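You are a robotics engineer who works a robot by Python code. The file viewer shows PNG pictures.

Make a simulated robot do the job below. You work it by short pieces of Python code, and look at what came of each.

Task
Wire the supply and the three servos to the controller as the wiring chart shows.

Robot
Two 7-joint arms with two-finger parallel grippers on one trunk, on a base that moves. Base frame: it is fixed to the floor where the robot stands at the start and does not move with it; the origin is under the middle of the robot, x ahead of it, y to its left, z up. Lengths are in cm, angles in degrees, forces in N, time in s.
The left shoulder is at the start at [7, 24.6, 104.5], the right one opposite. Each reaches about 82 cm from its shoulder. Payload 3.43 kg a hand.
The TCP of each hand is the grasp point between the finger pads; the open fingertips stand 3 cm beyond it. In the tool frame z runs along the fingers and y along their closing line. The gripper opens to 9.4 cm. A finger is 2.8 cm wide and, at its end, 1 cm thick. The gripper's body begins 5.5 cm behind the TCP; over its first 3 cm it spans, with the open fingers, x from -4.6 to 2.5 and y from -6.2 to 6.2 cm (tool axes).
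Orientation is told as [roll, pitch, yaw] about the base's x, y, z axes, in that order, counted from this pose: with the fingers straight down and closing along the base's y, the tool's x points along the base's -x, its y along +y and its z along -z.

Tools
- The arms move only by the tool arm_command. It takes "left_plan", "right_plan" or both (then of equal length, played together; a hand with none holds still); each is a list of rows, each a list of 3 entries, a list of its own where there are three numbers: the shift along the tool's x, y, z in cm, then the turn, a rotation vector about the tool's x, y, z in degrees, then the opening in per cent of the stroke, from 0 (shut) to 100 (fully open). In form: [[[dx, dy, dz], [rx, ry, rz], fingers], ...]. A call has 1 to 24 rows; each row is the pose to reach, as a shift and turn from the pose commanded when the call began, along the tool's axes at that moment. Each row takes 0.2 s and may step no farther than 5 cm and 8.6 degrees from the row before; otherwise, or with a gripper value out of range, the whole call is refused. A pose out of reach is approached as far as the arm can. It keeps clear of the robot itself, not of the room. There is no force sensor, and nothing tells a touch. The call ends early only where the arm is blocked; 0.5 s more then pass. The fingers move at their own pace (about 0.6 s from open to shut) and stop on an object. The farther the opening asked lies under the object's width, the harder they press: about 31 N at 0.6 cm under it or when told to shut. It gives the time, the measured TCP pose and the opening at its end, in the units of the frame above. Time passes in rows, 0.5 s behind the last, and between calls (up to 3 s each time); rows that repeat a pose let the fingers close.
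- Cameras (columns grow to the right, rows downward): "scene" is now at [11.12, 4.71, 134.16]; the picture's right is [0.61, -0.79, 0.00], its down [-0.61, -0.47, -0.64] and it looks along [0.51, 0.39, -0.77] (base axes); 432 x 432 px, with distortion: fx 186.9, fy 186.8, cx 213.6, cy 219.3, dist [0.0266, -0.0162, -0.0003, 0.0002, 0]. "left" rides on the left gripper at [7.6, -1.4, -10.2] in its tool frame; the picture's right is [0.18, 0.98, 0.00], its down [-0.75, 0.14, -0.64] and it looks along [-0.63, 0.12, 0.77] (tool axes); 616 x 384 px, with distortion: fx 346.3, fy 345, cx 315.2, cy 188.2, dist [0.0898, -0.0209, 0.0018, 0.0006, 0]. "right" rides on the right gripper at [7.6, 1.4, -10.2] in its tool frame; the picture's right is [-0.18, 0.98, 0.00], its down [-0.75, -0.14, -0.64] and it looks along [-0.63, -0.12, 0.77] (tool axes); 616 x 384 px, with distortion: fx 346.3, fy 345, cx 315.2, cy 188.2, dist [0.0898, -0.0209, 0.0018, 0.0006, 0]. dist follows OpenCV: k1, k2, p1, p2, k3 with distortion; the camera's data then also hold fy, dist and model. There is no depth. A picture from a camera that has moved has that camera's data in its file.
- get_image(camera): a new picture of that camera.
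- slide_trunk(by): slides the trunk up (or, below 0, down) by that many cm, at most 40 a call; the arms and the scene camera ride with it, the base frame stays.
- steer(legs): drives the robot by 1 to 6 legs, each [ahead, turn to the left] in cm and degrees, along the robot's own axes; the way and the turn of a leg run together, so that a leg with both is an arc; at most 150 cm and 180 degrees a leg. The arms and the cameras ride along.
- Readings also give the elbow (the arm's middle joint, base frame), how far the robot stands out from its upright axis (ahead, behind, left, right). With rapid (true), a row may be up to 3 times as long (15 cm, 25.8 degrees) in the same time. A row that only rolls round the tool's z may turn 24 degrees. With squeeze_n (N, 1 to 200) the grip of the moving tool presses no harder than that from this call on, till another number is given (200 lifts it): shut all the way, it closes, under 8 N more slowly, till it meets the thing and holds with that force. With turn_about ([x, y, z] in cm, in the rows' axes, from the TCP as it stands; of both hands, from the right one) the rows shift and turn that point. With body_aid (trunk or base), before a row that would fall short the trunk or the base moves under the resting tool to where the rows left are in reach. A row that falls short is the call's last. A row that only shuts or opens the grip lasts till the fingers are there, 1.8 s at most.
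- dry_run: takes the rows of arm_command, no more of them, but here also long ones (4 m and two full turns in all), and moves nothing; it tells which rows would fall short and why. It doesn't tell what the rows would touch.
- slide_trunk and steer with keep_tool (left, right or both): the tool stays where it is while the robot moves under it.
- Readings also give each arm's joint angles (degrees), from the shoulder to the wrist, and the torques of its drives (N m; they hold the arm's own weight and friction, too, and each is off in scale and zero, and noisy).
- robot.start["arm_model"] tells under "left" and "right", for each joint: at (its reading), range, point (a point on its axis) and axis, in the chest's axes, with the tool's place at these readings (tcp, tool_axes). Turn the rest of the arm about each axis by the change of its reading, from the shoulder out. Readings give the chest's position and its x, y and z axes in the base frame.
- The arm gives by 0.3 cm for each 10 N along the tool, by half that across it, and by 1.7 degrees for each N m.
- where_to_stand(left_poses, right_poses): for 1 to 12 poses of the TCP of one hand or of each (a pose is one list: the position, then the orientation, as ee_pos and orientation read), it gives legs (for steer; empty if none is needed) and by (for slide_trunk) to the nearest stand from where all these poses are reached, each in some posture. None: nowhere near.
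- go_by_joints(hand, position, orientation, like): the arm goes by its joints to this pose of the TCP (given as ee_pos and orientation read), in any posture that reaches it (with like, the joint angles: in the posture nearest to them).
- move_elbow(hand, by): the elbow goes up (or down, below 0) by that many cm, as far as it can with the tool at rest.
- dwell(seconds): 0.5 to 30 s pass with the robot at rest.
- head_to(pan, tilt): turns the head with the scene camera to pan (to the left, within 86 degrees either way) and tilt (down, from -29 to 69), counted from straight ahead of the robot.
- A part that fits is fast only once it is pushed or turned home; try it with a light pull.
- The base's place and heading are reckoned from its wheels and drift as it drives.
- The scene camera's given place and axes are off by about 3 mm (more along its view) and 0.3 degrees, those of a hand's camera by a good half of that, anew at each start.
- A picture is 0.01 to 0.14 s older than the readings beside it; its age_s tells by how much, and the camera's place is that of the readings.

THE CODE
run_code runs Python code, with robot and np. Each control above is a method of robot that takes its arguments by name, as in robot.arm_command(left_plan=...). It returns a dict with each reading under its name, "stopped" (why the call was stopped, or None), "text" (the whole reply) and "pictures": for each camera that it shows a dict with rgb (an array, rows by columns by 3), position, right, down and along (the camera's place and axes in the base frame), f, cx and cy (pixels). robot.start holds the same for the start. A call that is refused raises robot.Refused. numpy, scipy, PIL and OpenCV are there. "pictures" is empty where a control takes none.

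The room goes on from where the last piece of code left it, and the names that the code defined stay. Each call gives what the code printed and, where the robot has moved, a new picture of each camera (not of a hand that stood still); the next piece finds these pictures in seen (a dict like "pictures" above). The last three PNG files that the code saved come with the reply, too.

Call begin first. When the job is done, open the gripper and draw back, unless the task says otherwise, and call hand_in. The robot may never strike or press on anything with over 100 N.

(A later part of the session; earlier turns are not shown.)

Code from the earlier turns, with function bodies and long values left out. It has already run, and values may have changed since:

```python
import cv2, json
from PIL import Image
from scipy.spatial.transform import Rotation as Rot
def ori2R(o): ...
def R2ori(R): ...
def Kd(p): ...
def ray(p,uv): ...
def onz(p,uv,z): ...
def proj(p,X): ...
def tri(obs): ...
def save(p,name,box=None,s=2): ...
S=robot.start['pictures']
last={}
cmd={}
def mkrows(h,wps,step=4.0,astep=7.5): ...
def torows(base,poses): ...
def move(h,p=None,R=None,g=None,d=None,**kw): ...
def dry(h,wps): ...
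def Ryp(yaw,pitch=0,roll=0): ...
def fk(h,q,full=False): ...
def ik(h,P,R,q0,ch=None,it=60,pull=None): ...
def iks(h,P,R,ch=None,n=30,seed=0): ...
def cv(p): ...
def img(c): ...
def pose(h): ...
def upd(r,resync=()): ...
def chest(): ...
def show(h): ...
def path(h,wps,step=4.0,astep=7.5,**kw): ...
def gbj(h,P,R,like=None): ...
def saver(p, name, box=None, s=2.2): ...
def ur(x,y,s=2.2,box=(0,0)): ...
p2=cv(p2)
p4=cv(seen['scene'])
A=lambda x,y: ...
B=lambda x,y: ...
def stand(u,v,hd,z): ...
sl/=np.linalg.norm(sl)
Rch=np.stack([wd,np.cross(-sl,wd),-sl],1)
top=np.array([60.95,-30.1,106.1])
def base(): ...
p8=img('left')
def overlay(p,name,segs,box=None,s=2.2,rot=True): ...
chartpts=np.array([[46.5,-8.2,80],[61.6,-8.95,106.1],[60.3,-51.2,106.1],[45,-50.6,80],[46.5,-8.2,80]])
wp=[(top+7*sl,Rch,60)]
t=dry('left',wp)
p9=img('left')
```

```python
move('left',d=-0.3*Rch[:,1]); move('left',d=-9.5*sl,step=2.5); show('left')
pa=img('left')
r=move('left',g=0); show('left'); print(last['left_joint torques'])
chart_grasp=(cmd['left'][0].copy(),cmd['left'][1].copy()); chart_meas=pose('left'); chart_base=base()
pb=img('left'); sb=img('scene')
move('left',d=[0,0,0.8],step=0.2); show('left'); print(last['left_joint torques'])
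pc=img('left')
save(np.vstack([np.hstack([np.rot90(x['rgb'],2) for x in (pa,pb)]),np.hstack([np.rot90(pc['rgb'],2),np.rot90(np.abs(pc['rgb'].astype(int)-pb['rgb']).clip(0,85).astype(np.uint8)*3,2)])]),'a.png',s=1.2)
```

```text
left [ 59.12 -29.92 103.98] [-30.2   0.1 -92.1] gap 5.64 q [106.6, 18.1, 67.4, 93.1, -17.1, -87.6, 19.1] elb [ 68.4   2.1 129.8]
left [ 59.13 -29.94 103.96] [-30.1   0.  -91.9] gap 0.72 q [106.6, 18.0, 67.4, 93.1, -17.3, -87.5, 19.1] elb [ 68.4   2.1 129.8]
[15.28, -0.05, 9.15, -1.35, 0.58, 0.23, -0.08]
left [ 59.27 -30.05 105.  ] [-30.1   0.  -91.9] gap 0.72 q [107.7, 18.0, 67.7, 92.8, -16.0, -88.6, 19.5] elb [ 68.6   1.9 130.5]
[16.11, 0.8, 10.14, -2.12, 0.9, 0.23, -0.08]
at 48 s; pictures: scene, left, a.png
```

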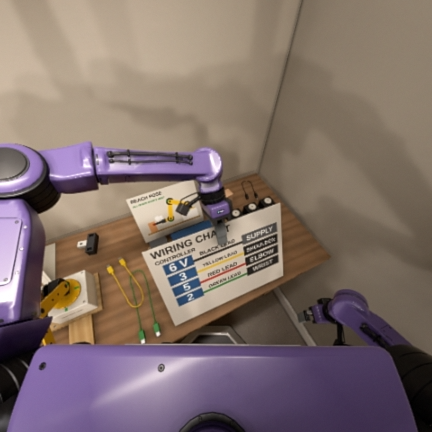

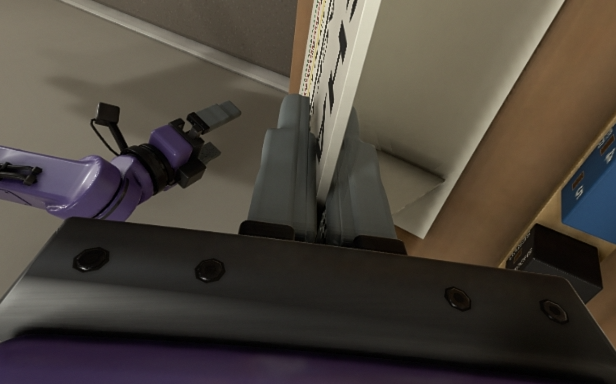

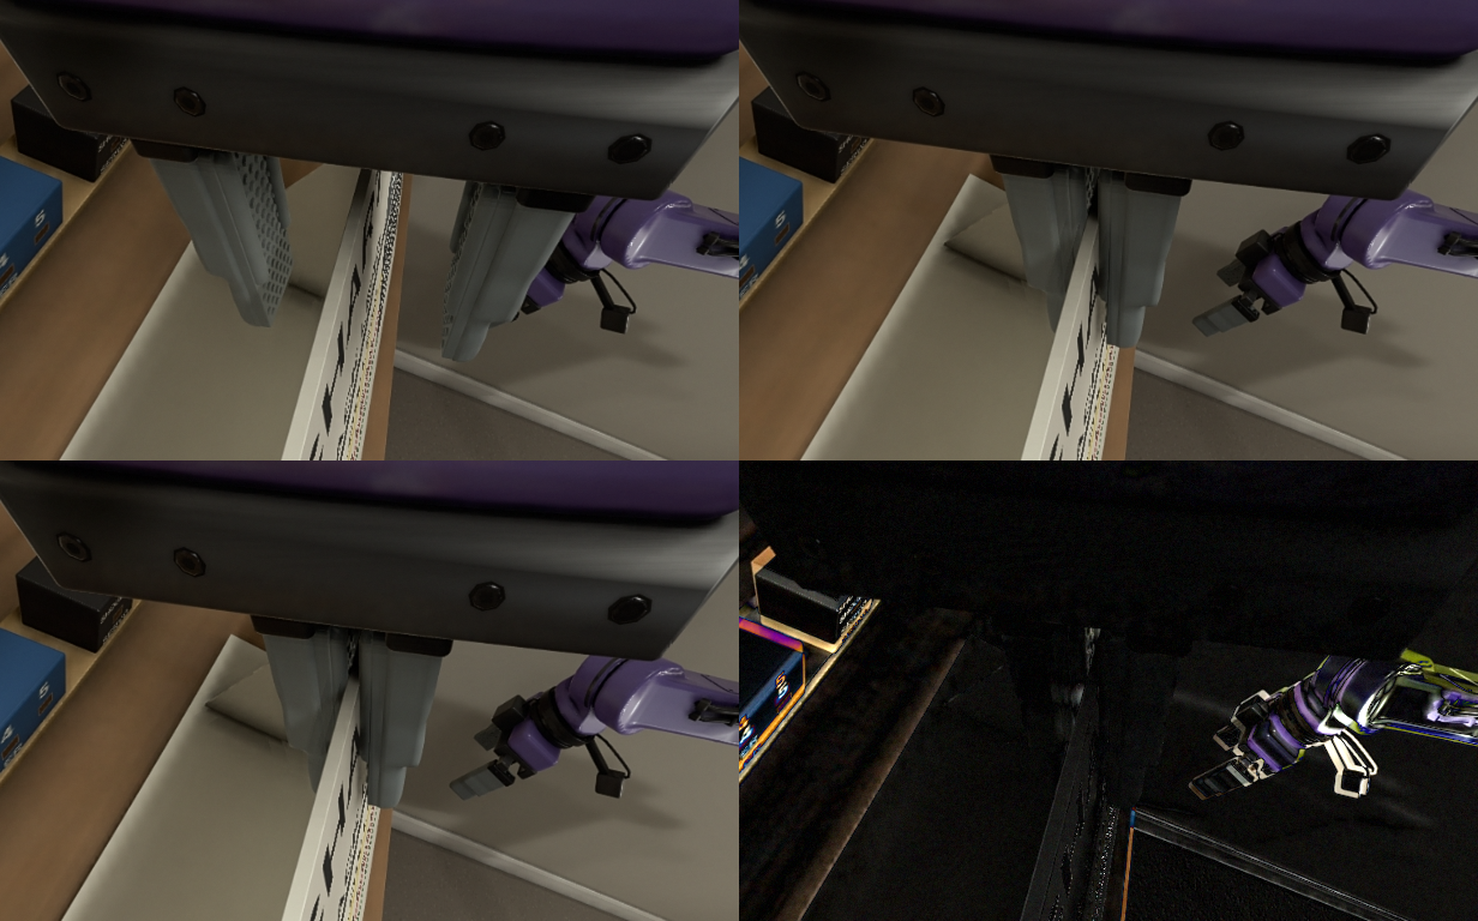

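```python
S0=cv(S['scene'])
print(tri([(S0,(80+418/4,70+320/4)),(p4,(463/3.2,100+338/3.2)),(p2,(270/2.5,537/2.5))]))
chart_rel=chart_meas[1].T@(np.array([[46.1,-8.2,80],[61.2,-8.95,106.1],[59.9,-51.2,106.1],[44.6,-50.6,80],[65.1,-8.6,80],[63.7,-51,80]])-chart_meas[0]).T
def chartcorners(P=None,R=None):
    if P is None: P,R=pose('left')
    return (R@chart_rel).T+P
wp=[(chart_grasp[0]+[0,0,10],Rch,0),(chart_grasp[0]+[2,0,25],Rch,0)]
print(dry('left',wp))
path('left',wp,step=2); show('left'); print(chartcorners().round(1))
```

```text
(array([ 61.8548202 ,  21.89648074, 103.5345789 ]), [array([-0.1, -0.1]), array([ 0.1, -0.2]), array([0.1, 0.3])])
every row is in reach
left [ 61.38 -29.78 129.23] [-30.1   0.  -91.9] gap 0.72 q [128.3, 14.4, 75.1, 73.1, 21.6, -126.8, 39.5] elb [ 63.7   1.9 140. ]
[[ 48.3  -8.  105.3]
 [ 63.4  -8.8 131.4]
 [ 62.1 -51.  131.4]
 [ 46.8 -50.4 105.3]
 [ 67.3  -8.4 105.3]
 [ 65.9 -50.8 105.3]]
at 51 s; pictures: scene, left
```

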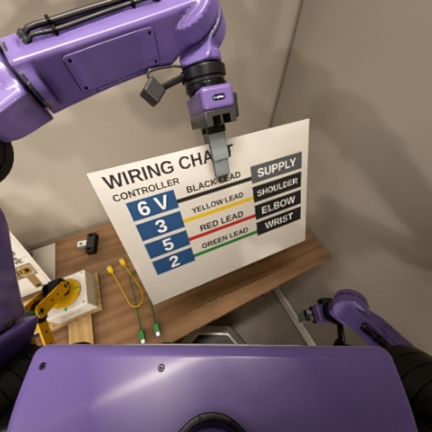

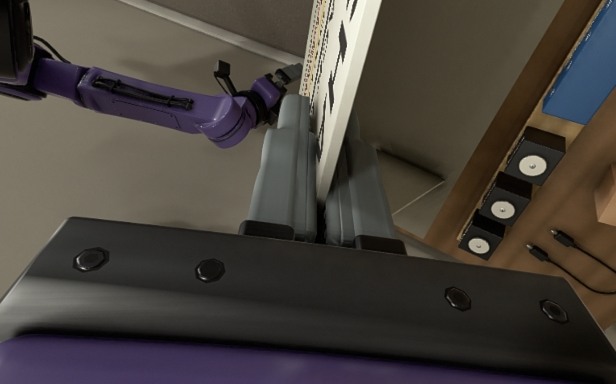

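```python
def Rz(a): return Rot.from_euler('z',a,degrees=True).as_matrix()
upd(robot.slide_trunk(by=3),['left','right']); show('left')
wpA=[([68,-24,135],Rch,0),([74,-8,135],Rz(5)@Rch,0),([73,22,135],Rz(35)@Rch,0)]
wpB=[([57,42,135],Rz(65)@Rch,0),([38,50,135],Rz(80)@Rch,0)]
t=dry('left',wpA+wpB); print(t)
for P,R,g in wpA+wpB: print(chartcorners(np.array(P),R).round(0).tolist())
if 'every row' in t:
    path('left',wpA,step=2.5,astep=4); show('left')
```

```text
left [ 61.46 -29.84 132.17] [-30.1   0.  -91.9] gap 0.72 q [128.7, 14.3, 74.7, 73.0, 22.1, -127.0, 39.4] elb [ 63.5   2.2 142.5]
left hand would fall short: row 5 (row 5: joint 1, 6 at its end (1 is at the shoulder); short by 6.1 cm and 5.0 degrees; no clear posture reaches the last pose from here; it does with the base -10.0 cm ahead and 0.0 to the left; it does with the tool turned by [-3.0, 13.0, -8.0] degrees about the base axes; with body_aid the robot looks for a place from which the rows are in reach)
[[55.0, -2.0, 111.0], [70.0, -3.0, 137.0], [69.0, -45.0, 137.0], [53.0, -45.0, 111.0], [74.0, -3.0, 111.0], [72.0, -45.0, 111.0]]
[[59.0, 13.0, 111.0], [74.0, 13.0, 137.0], [77.0, -29.0, 137.0], [61.0, -30.0, 111.0], [78.0, 14.0, 111.0], [80.0, -29.0, 111.0]]
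[[50.0, 32.0, 111.0], [63.0, 40.0, 137.0], [86.0, 5.0, 137.0], [73.0, -3.0, 111.0], [66.0, 43.0, 111.0], [89.0, 7.0, 111.0]]
[[32.0, 39.0, 111.0], [39.0, 53.0, 137.0], [77.0, 34.0, 137.0], [69.0, 20.0, 111.0], [40.0, 56.0, 111.0], [78.0, 37.0, 111.0]]
[[14.0, 41.0, 111.0], [18.0, 56.0, 137.0], [59.0, 47.0, 137.0], [56.0, 32.0, 111.0], [18.0, 60.0, 111.0], [59.0, 51.0, 111.0]]
at 53 s; pictures: scene, right, left
```

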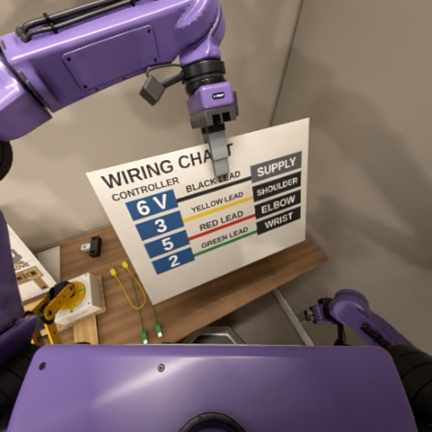

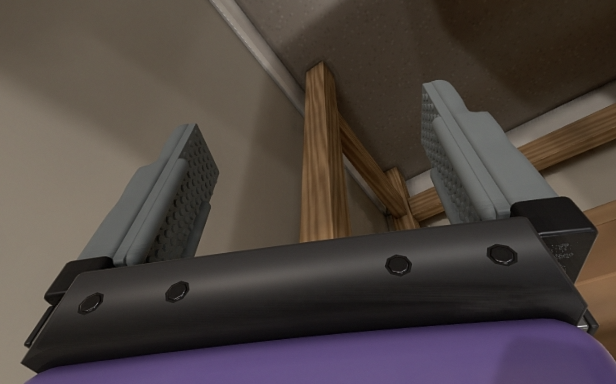

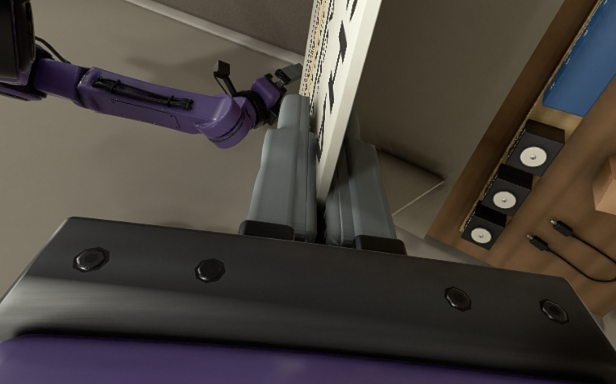

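```python
path('left',wpA,step=2.5,astep=4); show('left'); sa=img('scene'); save(sa,'a.png',s=2)
path('left',wpB[:1],step=2.5,astep=4); show('left')
```

```text
left [ 72.91  22.16 134.8 ] [-30.    0.6 -57. ] gap 0.72 q [161.8, 6.7, -58.8, 81.1, 73.3, -150.6, -28.9] elb [ 52.9   8.9 152. ]
left [ 56.98  41.88 135.03] [-30.1   0.5 -27.3] gap 0.72 q [165.3, 22.8, -100.5, 73.2, 79.2, -157.6, -36.1] elb [ 52.   17.8 150.3]
at 62 s; pictures: scene, left, a.png
```

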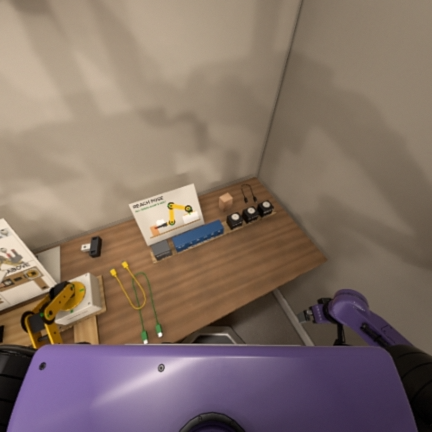

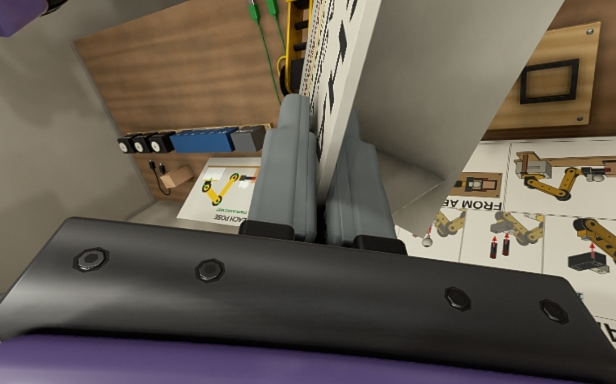

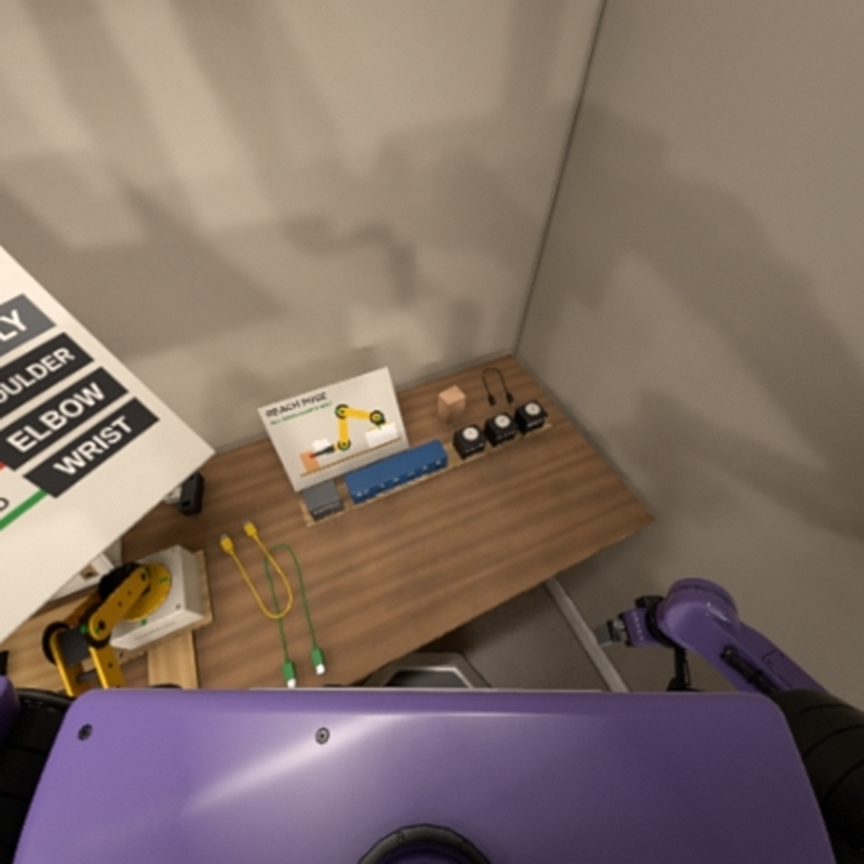

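```python
pr=img('right'); save(pr,'a.png',s=2)
for uv in [(240,42),(300,115),(215,5)]: print(onz(pr,uv,0).round(1))
wp=[([34,-54,89],Ryp(-20),100),([48,-48,97],Ryp(-10),100),([58,-38,100],Ryp(0),100)]
print(dry('right',wp))
for s in iks('right',[58,-38,100],Ryp(0),n=24): print(s)
```

```text
[ 34.7 -81.    0. ]
[ 59.4 -80.8   0. ]
[ 25.4 -80.1   0. ]
every row is in reach
(29.0, array([ 90.,  40.,  79., 115., -66., -96.,  80.]), array([ 35., -62., 125.]))
(29.0, array([ 94.,  39.,  75., 115., -65., -93.,  78.]), array([ 35., -61., 126.]))
(23.0, array([140.,  -0.,  26., 115., -22., -37.,  32.]), array([ 39., -44., 146.]))
(22.0, array([ 116.,   30.,   52.,  115.,   83.,   70., -150.]), array([ 37., -58., 135.]))
(22.0, array([ 126.,   21.,   42.,  115.,   98.,   58., -150.]), array([ 38., -55., 140.]))
(20.0, array([ 108.,   35.,   61.,  115.,   73.,   79., -152.]), array([ 36., -60., 132.]))
(1.0, array([  68.,   39.,  102.,  115.,   35.,  116., -171.]), array([ 33., -61., 117.]))
(1.0, array([149., -22.,  15., 115.,  29., -35.,  -9.]), array([ 40., -33., 147.]))
(1.0, array([  68.,   39.,  102.,  115.,   35.,  117., -171.]), array([ 33., -61., 117.]))
(1.0, array([  68.,   39.,  102.,  115.,   35.,  116., -171.]), array([ 33., -61., 117.]))
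(1.0, array([  37.,   25.,  134.,  115.,  -57., -163.,  108.]), array([ 32., -54., 105.]))
at 62 s; pictures: scene, a.png
```

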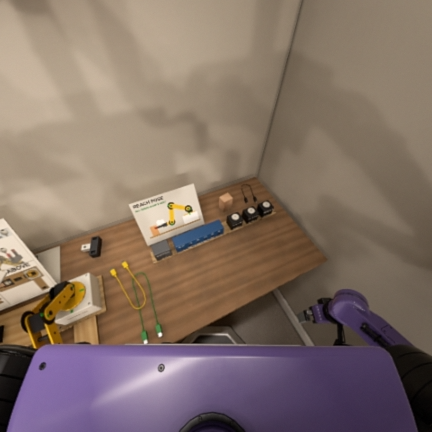

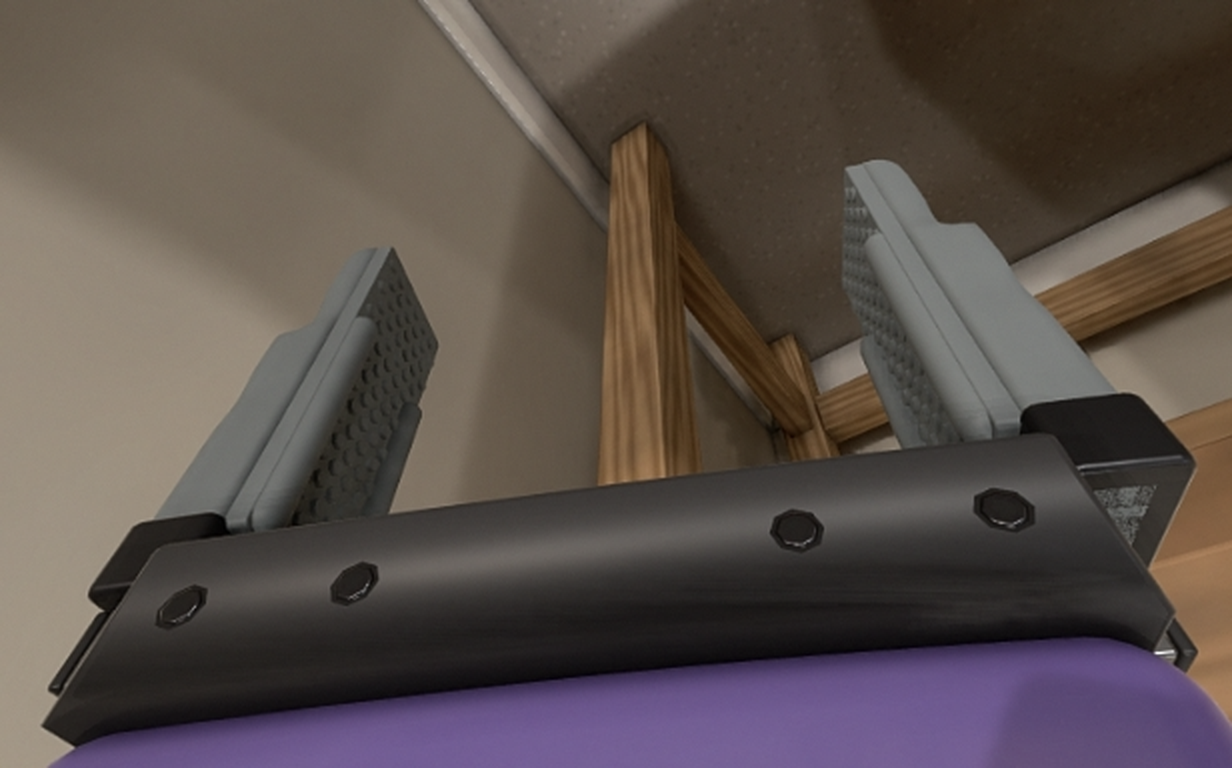

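```python
print(onz(pr,(235,0),0),onz(pr,(303,88),0))
for w in wp:
    path('right',[w]); show('right')
```

```text
[ 27.31616    -75.52218349   0.        ] [ 53.2902668  -75.18833656   0.        ]
right [ 34.07 -54.12  89.44] [ -0.2  -0.1 -20. ] gap 9.39 q [128.4, 118.5, 19.7, 138.1, -98.5, -97.7, 57.9] elb [  1.1 -56.3 115.3]
right [ 48.03 -47.86  97.05] [ -0.1   0.1 -10.1] gap 9.39 q [126.6, 53.9, 32.5, 130.4, -72.0, -66.8, 68.8] elb [ 24.8 -63.6 134.4]
right [ 58.12 -37.83 100.19] [ 0.   0.1 -0.2] gap 9.39 q [117.8, 27.7, 50.3, 114.6, -57.0, -67.8, 67.3] elb [ 36.9 -57.6 136.5]
at 67 s; pictures: scene, right
```

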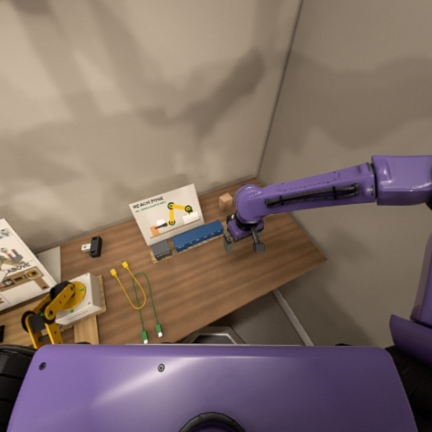

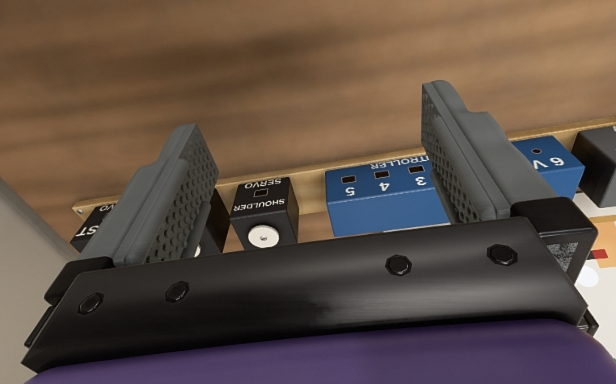

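```python
upd(robot.steer(legs=[[0,25]]),['left','right']); print(base()); show('left'); show('right'); print(chartcorners().round(0).tolist())
upd(robot.head_to(pan=70,tilt=45)); save(img('scene'),'a.png',s=2)
upd(robot.head_to(pan=0,tilt=50))
```

```text
(array([ 24.2, -11.3, 125.5]), np.float64(-0.3))
left [ 31.43  50.88 135.03] [-30.2   0.5  -2.1] gap 0.72 q [165.3, 22.8, -100.5, 73.4, 78.9, -157.1, -36.6] elb [ 37.4  27.1 150.4]
right [ 66.23 -20.99 100.2 ] [ 0.3  0.1 25.4] gap 9.39 q [117.8, 27.9, 50.3, 114.6, -56.9, -67.8, 66.6] elb [ 55.3 -47.7 136.4]
[[9.0, 38.0, 111.0], [10.0, 53.0, 137.0], [53.0, 52.0, 137.0], [52.0, 36.0, 111.0], [10.0, 57.0, 111.0], [52.0, 55.0, 111.0]]
at 73 s; pictures: scene, right, left, a.png
```

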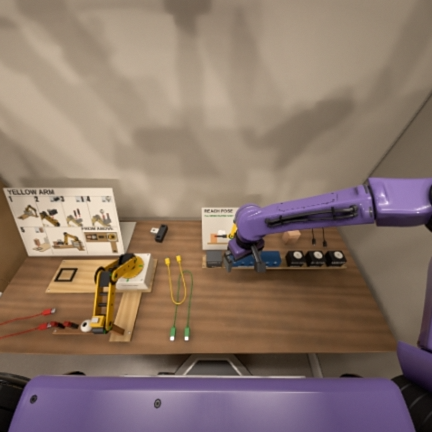

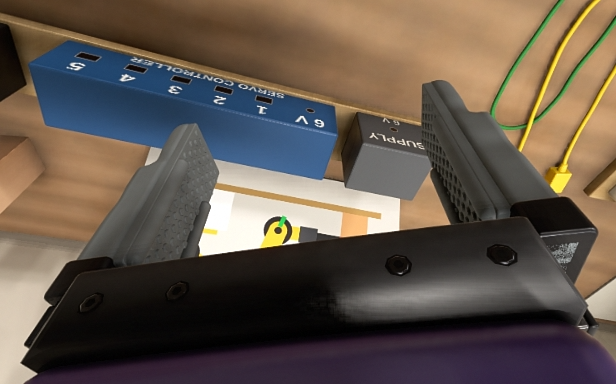

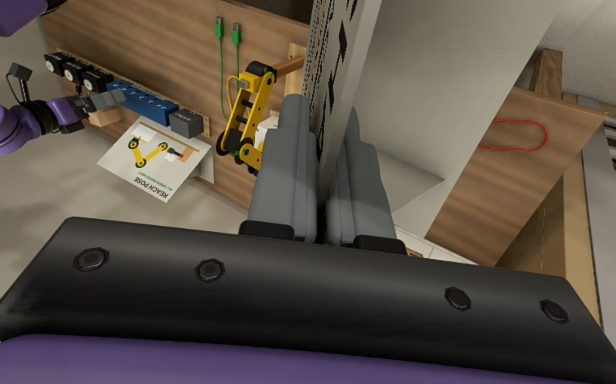

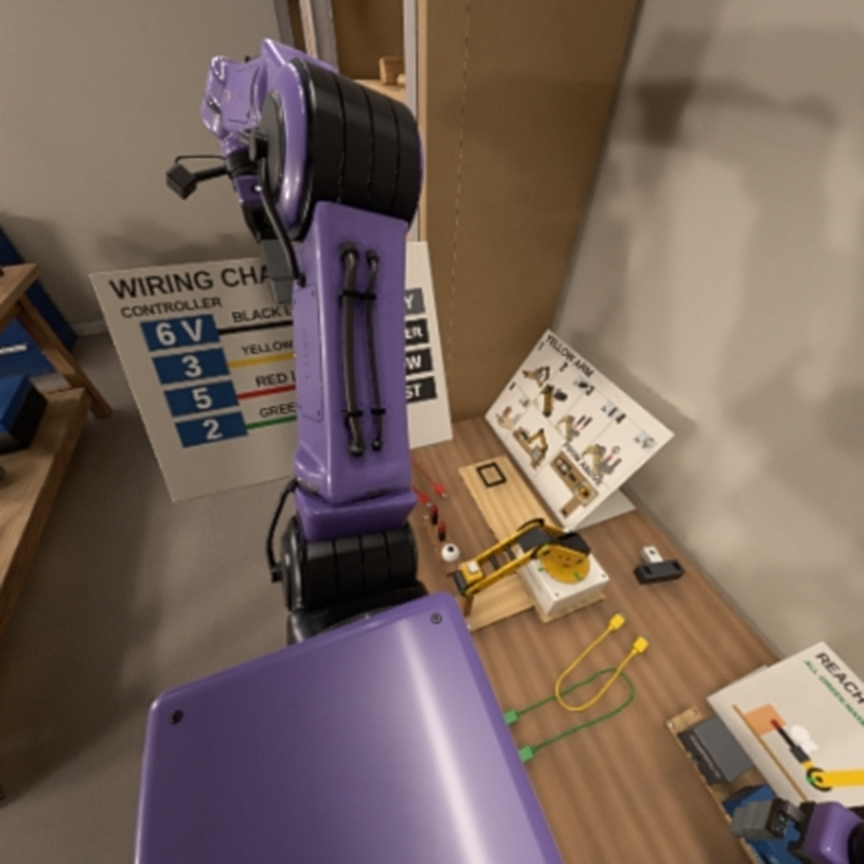

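```python
def snap(h='right'):
    r=robot.get_image(camera=h); p=cv(r['pictures'][h])
    if h+'_ee_pos' in r: upd(r)
    p['tcp']=pose(h); p['cmd']=cmd[h]; return p
upd(robot.slide_trunk(by=-8),['left','right'])
SV={}
move('right',[62,-14,92],Ryp(0,-10))
for v in (-14,-30,-46,-60):
    move('right',[63,v,87],Ryp(0,-10)); SV[v]=snap(); show('right')
save(np.vstack([np.hstack([np.rot90(SV[k]['rgb'],2)[120:] for k in ks]) for ks in ((-14,-30),(-46,-60))]),'a.png',s=1.3)
```

```text
right [ 63.05 -14.08  87.1 ] [ -0.3 -10.1   0.2] gap 9.39 q [118.8, 6.7, 44.8, 116.6, -76.8, -51.3, 115.3] elb [ 57.5 -37.4 130. ]
right [ 63.1  -30.04  86.83] [ -0.  -10.2   0.2] gap 9.39 q [127.8, 33.4, 26.4, 130.6, -91.4, -46.0, 101.5] elb [ 51.9 -50.9 130.8]
right [ 63.38 -46.27  87.06] [ -0.1 -10.2   0.2] gap 9.39 q [149.7, 57.7, -3.2, 127.5, -87.3, -44.0, 64.1] elb [ 41.  -60.5 129.4]
right [ 62.95 -59.9   86.77] [ -0.1 -10.2   0.2] gap 9.39 q [162.8, 56.7, -26.8, 113.6, -63.5, -33.2, 21.0] elb [ 37.8 -60.8 130.8]
at 82 s; pictures: scene, right, left, a.png
```

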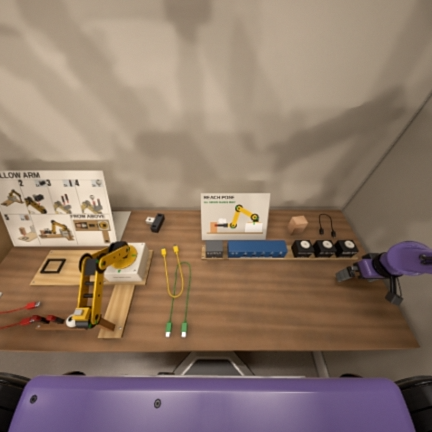

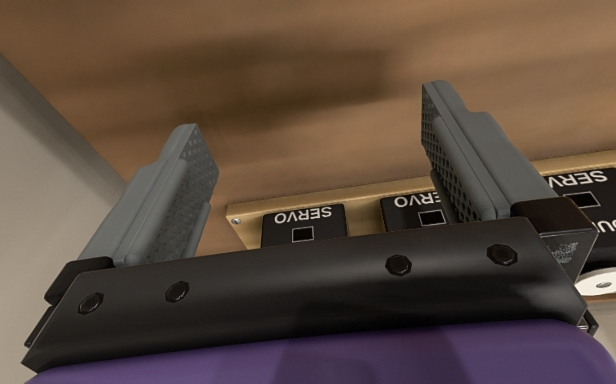

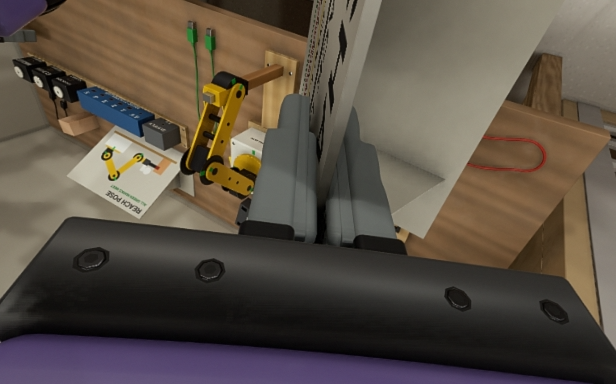

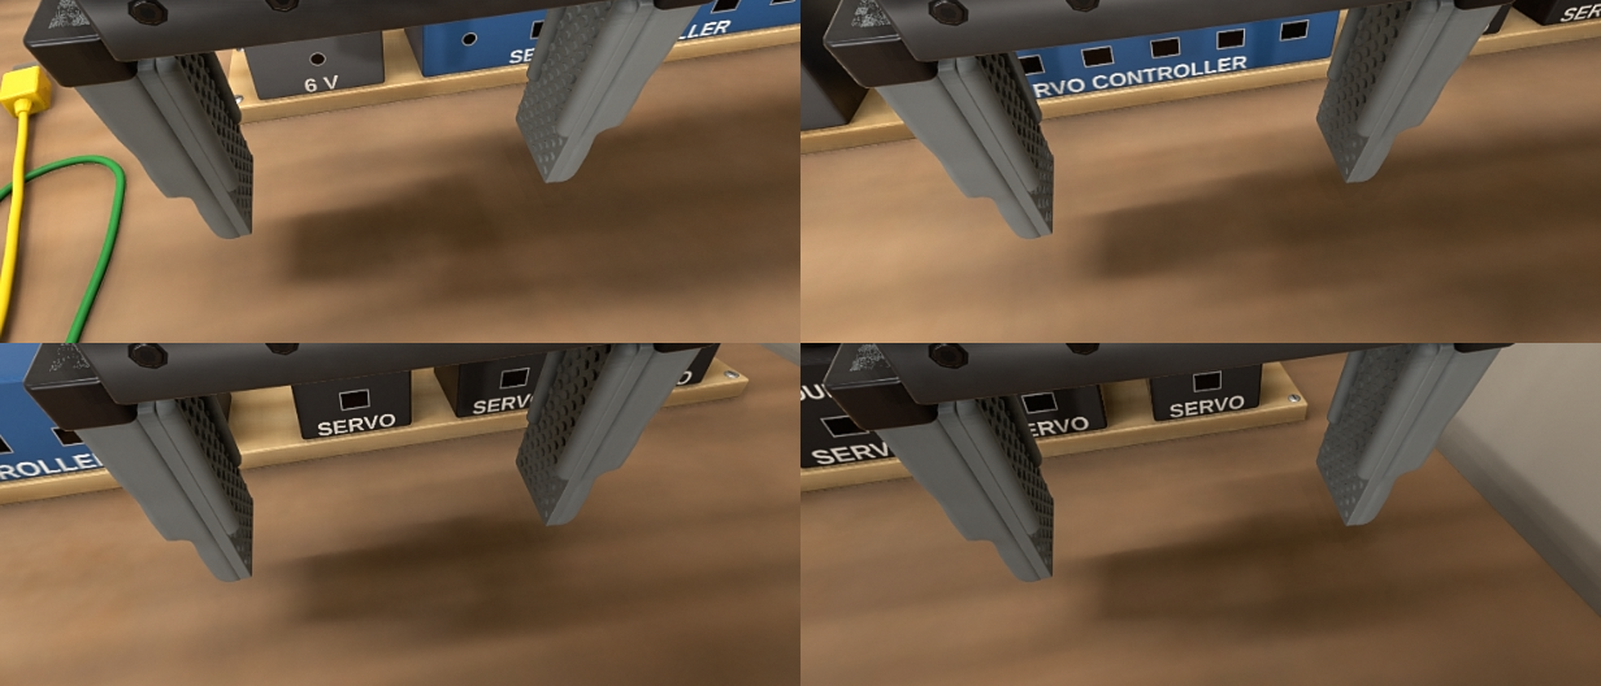

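```python
for v in (-59,-47,-31,-15):
    move('right',[66,v,93],Ryp(0,-12)); SV[(v,'h')]=snap()
for v in (-14,-27,-33,-47,-55,-62):
    move('right',[69,v,86.5],Ryp(0,0)); SV[(v,'n')]=snap()
show('right')
def rect(p,u=73.0,v0=-5,v1=-70,z0=80,z1=87,s=24):
    vs=np.arange(v0,v1,-1/s); zs=np.arange(z1,z0,-1/s); V,Z=np.meshgrid(vs,zs)
    uv=proj(p,np.stack([np.full(V.size,u),V.ravel(),Z.ravel()],1)).reshape(V.shape+(2,)).astype(np.float32)
    return cv2.remap(p['rgb'],uv[...,0],uv[...,1],cv2.INTER_CUBIC)
save(np.vstack([rect(SV[k]) for k in SV if isinstance(k,tuple)][:4]),'a.png',s=1)
save(np.vstack([rect(SV[k]) for k in SV if isinstance(k,tuple)][4:]),'b.png',s=1)
```

```text
right [ 69.03 -62.07  86.41] [ 0.1 -0.1  0.2] gap 9.39 q [137.9, 58.2, 0.6, 92.0, -45.3, -55.1, 16.9] elb [ 43.2 -60.6 126.8]
at 95 s; pictures: scene, right, a.png, b.png
```

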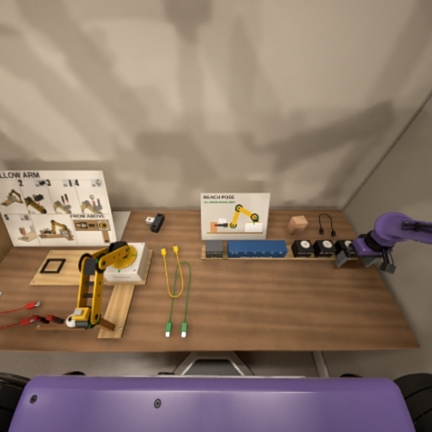

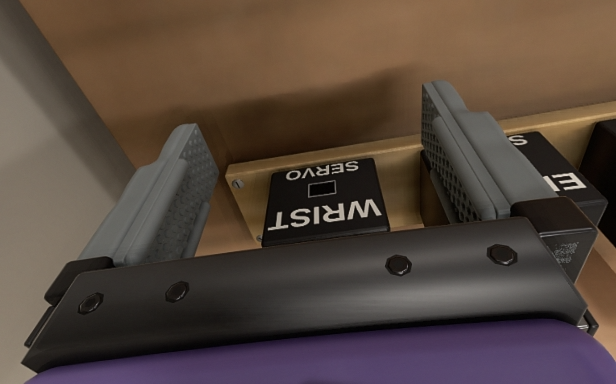

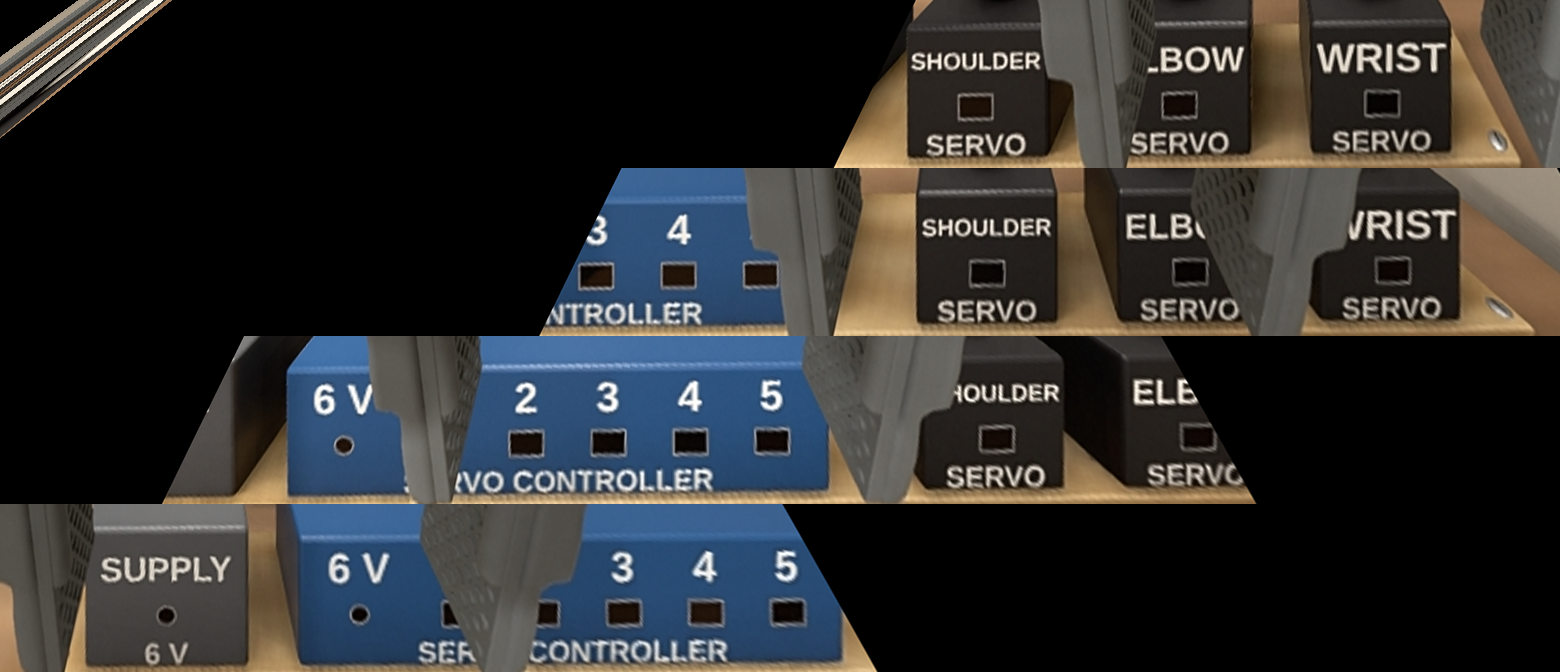

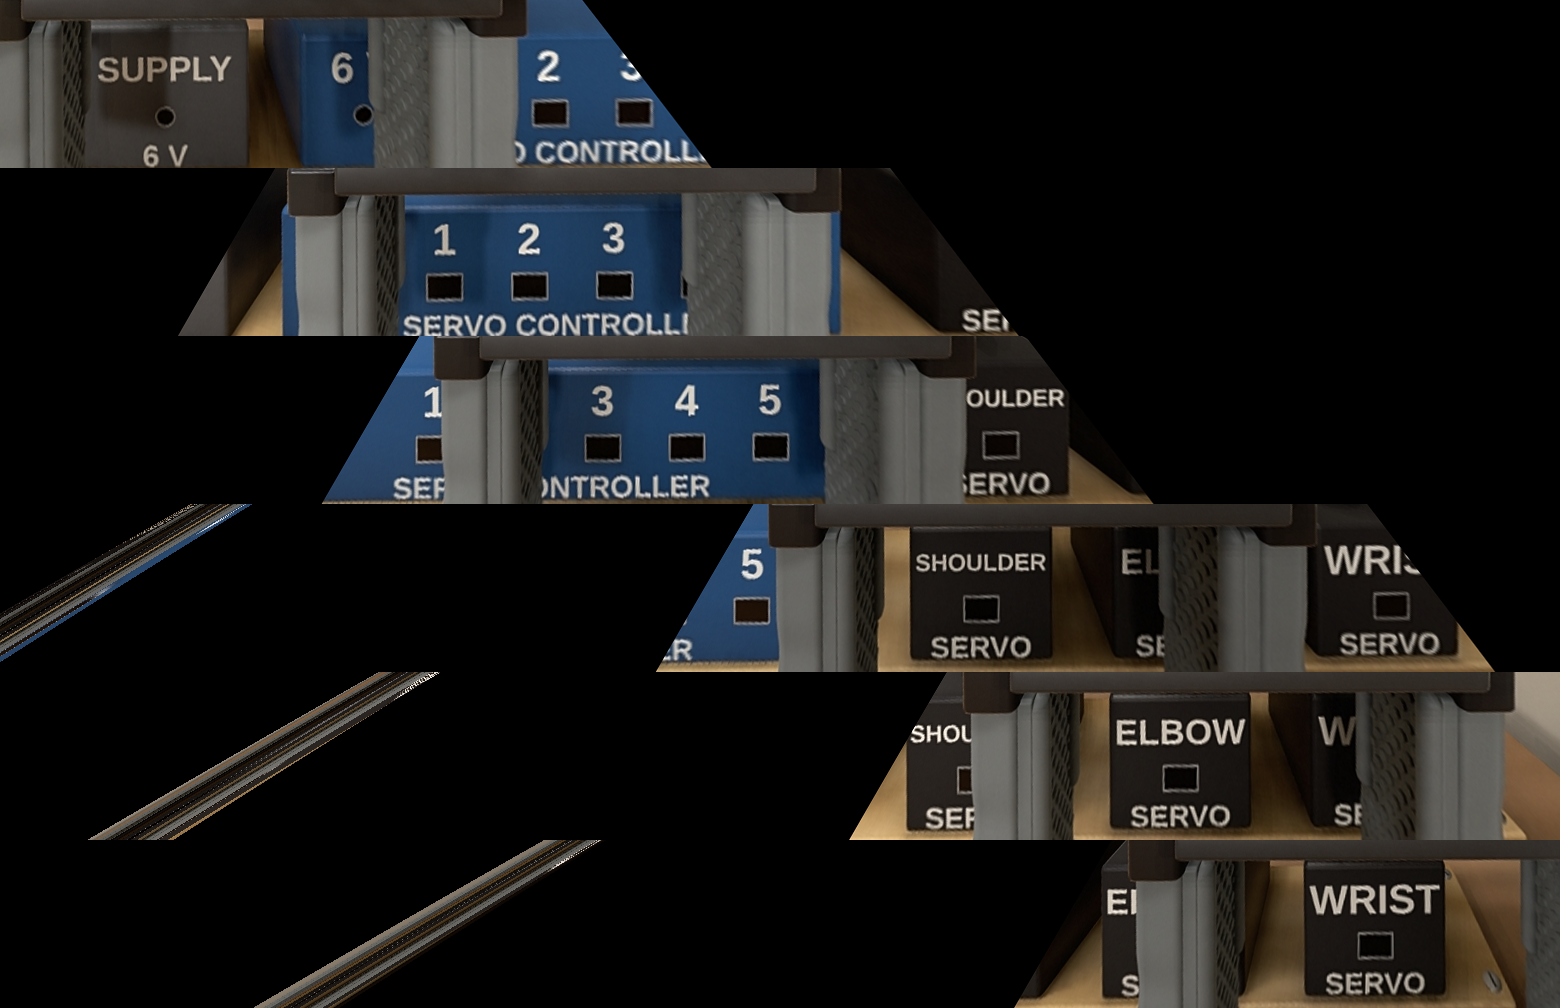

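```python
from scipy.optimize import least_squares, minimize
from scipy.ndimage import map_coordinates, gaussian_filter
PV={'sup':-11.9,'6V':-19.6,'1':-23.5,'2':-26.85,'3':-30.2,'4':-33.55,'5':-36.9,'sh':-46.0,'el':-54.3,'wr':-62.5}
def rimpts(name,w,h,n=8):
    if name in('sup','6V'):
        a=np.arange(4*n)*np.pi/2/n; return np.stack([w/2*np.cos(a),h/2*np.sin(a)],1)
    t=np.linspace(-.9,.9,n); o=np.ones(n)
    return np.concatenate([np.stack([t,o],1),np.stack([t,-o],1),np.stack([o,t],1),np.stack([-o,t],1)])*[w/2,h/2]
def samp(G,p,X):
    uv=proj(p,X.reshape(-1,3)); return map_coordinates(G,[uv[:,1],uv[:,0]],order=3,mode='constant',cval=0,prefilter=False).reshape(X.shape[:-1])
def fitport(p,name,u=72.4,vz=None,rng=0.7):
    G=p['rgb'][...,0].astype(float)
    w0,h0=(0.76,0.76) if name in('sup','6V') else (1.38,1.05)
    v0,z0=vz or (PV[name],83.0)
    def sc(P):
        P=np.atleast_2d(P); out=0
        vals=[]
        for dd in (0,-.24,.24):
            q=np.stack([rimpts(name,a[2]+dd,a[3]+dd)+a[:2] for a in P])
            vals.append(samp(G,p,np.concatenate([np.full(q.shape[:2]+(1,),u),q],2)))
        return vals
    g=np.arange(-rng,rng+.01,.05); P=np.array([[v0+a,z0+b,w0,h0] for a in g for b in g])
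    a,b,c=sc(P); s=np.percentile(a-np.maximum(b,c),30,axis=1); i=s.argmax()
    def f(x):
        a,b,c=sc(x); return -(a-.5*(b+c)).mean()
    x=minimize(f,P[i],method='Nelder-Mead',options={'initial_simplex':P[i]+np.r_[np.zeros((1,4)),0.04*np.eye(4)],'xatol':1e-3,'fatol':1e-2}).x
    a,b,c=sc(x); q=np.percentile(a-np.maximum(b,c),15)
    return x,q
OBS=[]
for k,p in SV.items():
    for n,v in PV.items():
        uv=proj(p,[72.4,v,83])[0]
        if abs(p['position'][1]-v)>17 or not(10<uv[0]<606 and 10<uv[1]<240): continue
        x,q=fitport(p,n)
        if q>8: OBS.append((k,n,x)); print(k,n,x.round(2),round(q))
```

```text
-14 sup [-11.97  82.93   0.74   0.73] 23
-14 6V [-19.76  82.98   0.73   0.72] 39
-30 2 [-26.99  83.06   1.38   0.99] 51
-30 3 [-30.3   83.09   1.38   0.99] 45
-30 4 [-33.61  83.12   1.38   0.99] 47
-30 5 [-36.9   83.15   1.38   0.98] 45
-46 sh [-46.01  83.25   1.36   0.97] 57
-46 el [-54.13  83.3    1.34   0.98] 40
-60 el [-54.    83.28   1.35   0.97] 48
-60 wr [-62.12  83.33   1.35   0.97] 36
(-59, 'h') sh [-46.06  83.24   1.36   0.97] 42
(-59, 'h') el [-54.25  83.3    1.37   0.97] 31
(-59, 'h') wr [-62.39  83.38   1.36   0.96] 25
(-47, 'h') 3 [-30.37  83.18   1.36   0.97] 45
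(-47, 'h') 4 [-33.68  83.22   1.37   0.97] 31
(-47, 'h') 5 [-36.99  83.24   1.37   0.97] 12
(-47, 'h') sh [-46.09  83.3    1.38   0.96] 27
(-47, 'h') el [-54.25  83.36   1.35   0.96] 24
(-31, 'h') 6V [-19.68  83.14   0.74   0.69] 31
(-31, 'h') 2 [-27.    83.22   1.37   0.98] 30
(-31, 'h') 3 [-30.3   83.25   1.37   0.98] 23
(-31, 'h') 4 [-33.59  83.28   1.36   0.97] 22
(-31, 'h') 5 [-36.87  83.32   1.36   0.97] 24
(-31, 'h') sh [-45.89  83.4    1.34   0.96] 32
(-15, 'h') 6V [-19.73  83.1    0.73   0.7 ] 20
(-15, 'h') 3 [-30.35  83.15   1.36   0.98] 24
(-14, 'n') sup [-11.9   82.9    0.74   0.73] 16
(-14, 'n') 2 [-27.11  83.04   1.37   0.98] 32
(-27, 'n') 1 [-23.61  82.79   1.4    1.  ] 41
(-27, 'n') 2 [-26.98  82.82   1.4    1.  ] 43
(-27, 'n') 3 [-30.33  82.86   1.39   1.  ] 41
(-33, 'n') 3 [-30.17  83.08   1.38   1.  ] 33
(-33, 'n') 4 [-33.49  83.11   1.37   0.99] 49
(-33, 'n') 5 [-36.8   83.13   1.37   0.98] 42
(-33, 'n') sh [-45.88  83.2    1.35   0.97] 38
(-47, 'n') 5 [-36.78  83.29   1.37   0.99] 53
(-47, 'n') sh [-45.85  83.36   1.36   0.98] 43
(-55, 'n') el [-54.14  83.31   1.35   0.97] 47
(-62, 'n') wr [-62.2   83.34   1.35   0.97] 42
at 95 s; pictures: none, as the robot has not moved
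```

```python
def camR(p): return np.stack([p['right'],p['down'],p['along']],1)
p=SV[-14]; P,R=p['tcp']; HEt=R.T@(p['position']-P); HER=R.T@camR(p)
HEt=np.mean([q['tcp'][1].T@(q['position']-q['tcp'][0]) for q in SV.values()],0)
HER=Rot.from_matrix([q['tcp'][1].T@camR(q) for q in SV.values()]).mean().as_matrix(); print(HEt,HER.round(4))
def mkcam(p,pos,Rm):
    q=dict(p); q['position']=pos; q['right'],q['down'],q['along']=Rm.T; return q
def corners(n,w,h):
    return np.array([[w/2,h/2],[w/2,-h/2],[-w/2,-h/2],[-w/2,h/2]])
keys=list(SV); names=list(PV)
OB=[(keys.index(k),names.index(n),proj(SV[k],np.c_[np.full(4,72.4),corners(n,x[2],x[3])+x[:2]])) for k,n,x in OBS]
def unpack(x):
    return x[:10],x[10],x[11],x[12],x[13:17],x[17:].reshape(-1,6)
def res(x):
    vs,u0,yaw,z0,sz,dc=unpack(x); out=[]
    for ki,ni,uv in OB:
        p=SV[keys[ki]]; q=mkcam(p,p['position']+dc[ki,:3],Rot.from_rotvec(dc[ki,3:],degrees=True).as_matrix()@camR(p))
        c=corners(0,*(sz[2:] if ni<2 else sz[:2]))+[vs[ni],z0]
        out.append(((proj(q,np.c_[u0+yaw*(c[:,0]+37),c])-uv)/0.15).ravel())
    out.append((dc/[.12,.12,.12,.12,.12,.12]).ravel())
    return np.concatenate(out)
x0=np.r_[list(PV.values()),72.4,0,83.1,1.37,.98,.74,.74,np.zeros(6*len(keys))]
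sol=least_squares(res,x0,loss='soft_l1'); vs,u0,yaw,z0,sz,dc=unpack(sol.x)
print(vs.round(3),u0,np.degrees(yaw),z0,sz,np.sqrt((sol.fun**2).mean()))
for k,d in zip(keys,dc):
    p=SV[k]; Rm=Rot.from_rotvec(d[3:],degrees=True).as_matrix()@camR(p); Rt=Rm@HER.T; Pt=p['position']+d[:3]-Rt@HEt
    print(k,'vs read',(Pt-p['tcp'][0]).round(2),d[3:].round(2),'vs cmd',(Pt-p['cmd'][0]).round(2),Rot.from_matrix(Rt@p['cmd'][1].T).as_rotvec(degrees=True).round(2))
```

```text
[  7.59153376   1.50410588 -10.2305715 ] [[-1.851e-01 -7.536e-01 -6.307e-01]
 [ 9.827e-01 -1.415e-01 -1.194e-01]
 [ 8.000e-04 -6.419e-01  7.668e-01]]
[-11.956 -19.674 -23.658 -26.945 -30.237 -33.528 -36.821 -45.923 -54.121
 -62.318] 72.36608950425878 -0.4086551735193115 83.20388077955192 [1.36552054 0.97784967 0.72779498 0.70666063] 0.4437453393381741
-14 vs read [-0.1   0.02  0.  ] [ 0.08 -0.04 -0.06] vs cmd [-0.05 -0.06  0.1 ] [-0.13 -0.2   0.17]
-30 vs read [-0.02  0.03 -0.04] [ 0.14 -0.03 -0.05] vs cmd [ 0.09 -0.01 -0.21] [ 0.15 -0.17  0.25]
-46 vs read [0.07 0.04 0.02] [ 0.01 -0.   -0.01] vs cmd [ 0.44 -0.23  0.08] [-0.09 -0.2   0.16]
-60 vs read [-0.05  0.02  0.08] [-0.    0.   -0.04] vs cmd [-0.1   0.13 -0.15] [-0.05 -0.13  0.16]
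(-59, 'h') vs read [-0.08 -0.   -0.09] [0.07 0.01 0.04] vs cmd [-0.1   0.09 -0.02] [-0.06 -0.07  0.28]
(-47, 'h') vs read [ 0.06 -0.02  0.1 ] [0.09 0.04 0.13] vs cmd [-0.32  0.33 -0.01] [0.02 0.01 0.12]
(-31, 'h') vs read [-0.08  0.08 -0.05] [ 0.09  0.06 -0.  ] vs cmd [ 0.07  0.2  -0.17] [-0.03  0.02  0.1 ]
(-15, 'h') vs read [ 0.04  0.04 -0.09] [-0.03  0.03  0.1 ] vs cmd [-0.12  0.17 -0.09] [ 0.04 -0.    0.14]
(-14, 'n') vs read [ 0.01 -0.09 -0.  ] [ 0.   -0.01 -0.03] vs cmd [ 0.05  0.03 -0.1 ] [-0.22 -0.01  0.12]
(-27, 'n') vs read [ 0.14 -0.1   0.01] [ 0.02 -0.04 -0.02] vs cmd [ 0.12  0.   -0.29] [-0.1  -0.15  0.17]
(-33, 'n') vs read [ 0.01 -0.03 -0.03] [-0.02 -0.02  0.04] vs cmd [ 0.25  0.05 -0.46] [ 0.01 -0.07  0.19]
(-47, 'n') vs read [-0.04  0.04  0.14] [-0.02 -0.01  0.02] vs cmd [ 0.03  0.01 -0.36] [ 0.02 -0.14  0.13]
(-55, 'n') vs read [ 0.06  0.03 -0.01] [-0.02 -0.    0.03] vs cmd [ 0.02 -0.06 -0.16] [ 0.03 -0.11  0.1 ]
(-62, 'n') vs read [ 0.02  0.01 -0.04] [-0.04 -0.01  0.01] vs cmd [ 0.05 -0.05 -0.13] [-0.   -0.12  0.08]
at 95 s; pictures: none, as the robot has not moved
```

```python
PORT={n:np.array([u0+yaw*(v+37),v,z0]) for n,v in zip(names,vs)}; PYAW=-np.degrees(yaw); PSZ=sz.copy()
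move('right',[68,-60,98],Ryp(0))
upd(robot.slide_trunk(by=-8,keep_tool='right'),['left','right']); print(base()); show('right'); print(chartcorners().round(0).tolist())
move('right',[79,-59,97],Ryp(0)); b1=snap(); show('right')
move('right',[83,-60,91.5],Ryp(0),g=70); b2=snap(); show('right')
saver(b1,'a.png'); saver(b2,'b.png')
for s in iks('right',[85.5,-58.7,83.3],Ryp(180),n=24): print(s)
```

```text
(array([ 24. , -11.2, 109.8]), np.float64(-0.3))
right [ 68.4  -59.92  98.13] [-0.1 -0.1  0. ] gap 9.39 q [169.5, 43.3, -12.4, 99.3, -22.3, -75.7, 18.1] elb [ 37.3 -56.3 129.5]
[[10.0, 38.0, 95.0], [11.0, 53.0, 121.0], [53.0, 51.0, 121.0], [52.0, 36.0, 95.0], [10.0, 57.0, 95.0], [52.0, 55.0, 95.0]]
right [ 78.87 -58.92  96.87] [0.  0.  0.1] gap 9.39 q [141.9, 37.5, 4.9, 73.7, -12.0, -80.4, 16.0] elb [ 47.3 -53.4 126.1]
right [ 82.94 -60.09  91.53] [-0.1  0.   0.1] gap 6.6 q [125.5, 35.5, 10.3, 59.0, -8.9, -79.1, 11.2] elb [ 52.2 -52.3 121.3]
(44.0, array([ 78.,  47.,  99.,  46.,  53., 102., -33.]), array([ 52., -55., 106.]))
(44.0, array([ 78.,  47.,  99.,  46.,  53., 102., -33.]), array([ 52., -55., 106.]))
(44.0, array([ 87.,  47.,  79.,  46.,  69.,  95., -30.]), array([ 53., -55., 108.]))
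(44.0, array([ 94.,  45.,  64.,  46.,  82.,  90., -29.]), array([ 53., -55., 110.]))
(44.0, array([ 92.,  45.,  68.,  46.,  79.,  91., -29.]), array([ 53., -55., 109.]))
(44.0, array([ 86.,  47.,  82.,  46.,  67.,  96., -30.]), array([ 53., -55., 108.]))
(33.0, array([ 72.,  45., 114.,  46.,  39., 108., -36.]), array([ 52., -55., 104.]))
(24.0, array([  95.,    1.,  -61.,   46., -140.,   87.,  -68.]), array([ 60., -39., 111.]))
(16.0, array([109.,  26.,   3.,  46., 148.,  73., -38.]), array([ 56., -48., 116.]))
(14.0, array([  98.,   43.,   54.,   46.,  -38.,  -86., -158.]), array([ 53., -54., 111.]))
(11.0, array([ 101.,   41.,   44.,   46.,  -31.,  -83., -161.]), array([ 54., -53., 112.]))
(10.0, array([ 63.,  41., 137.,  46.,  16., 117., -44.]), array([ 52., -53., 101.]))
(1.0, array([ 108.,   32.,   18.,   46.,   -8.,  -75., -171.]), array([ 55., -51., 115.]))
(1.0, array([ 103.,    8.,  -38.,   46., -163.,   78.,  -58.]), array([ 59., -42., 114.]))
(1.0, array([  60.,    9., -146.,   46.,  -71.,  128.,  -77.]), array([ 57., -42.,  98.]))
at 101 s; pictures: scene, right, left, a.png, b.png
```

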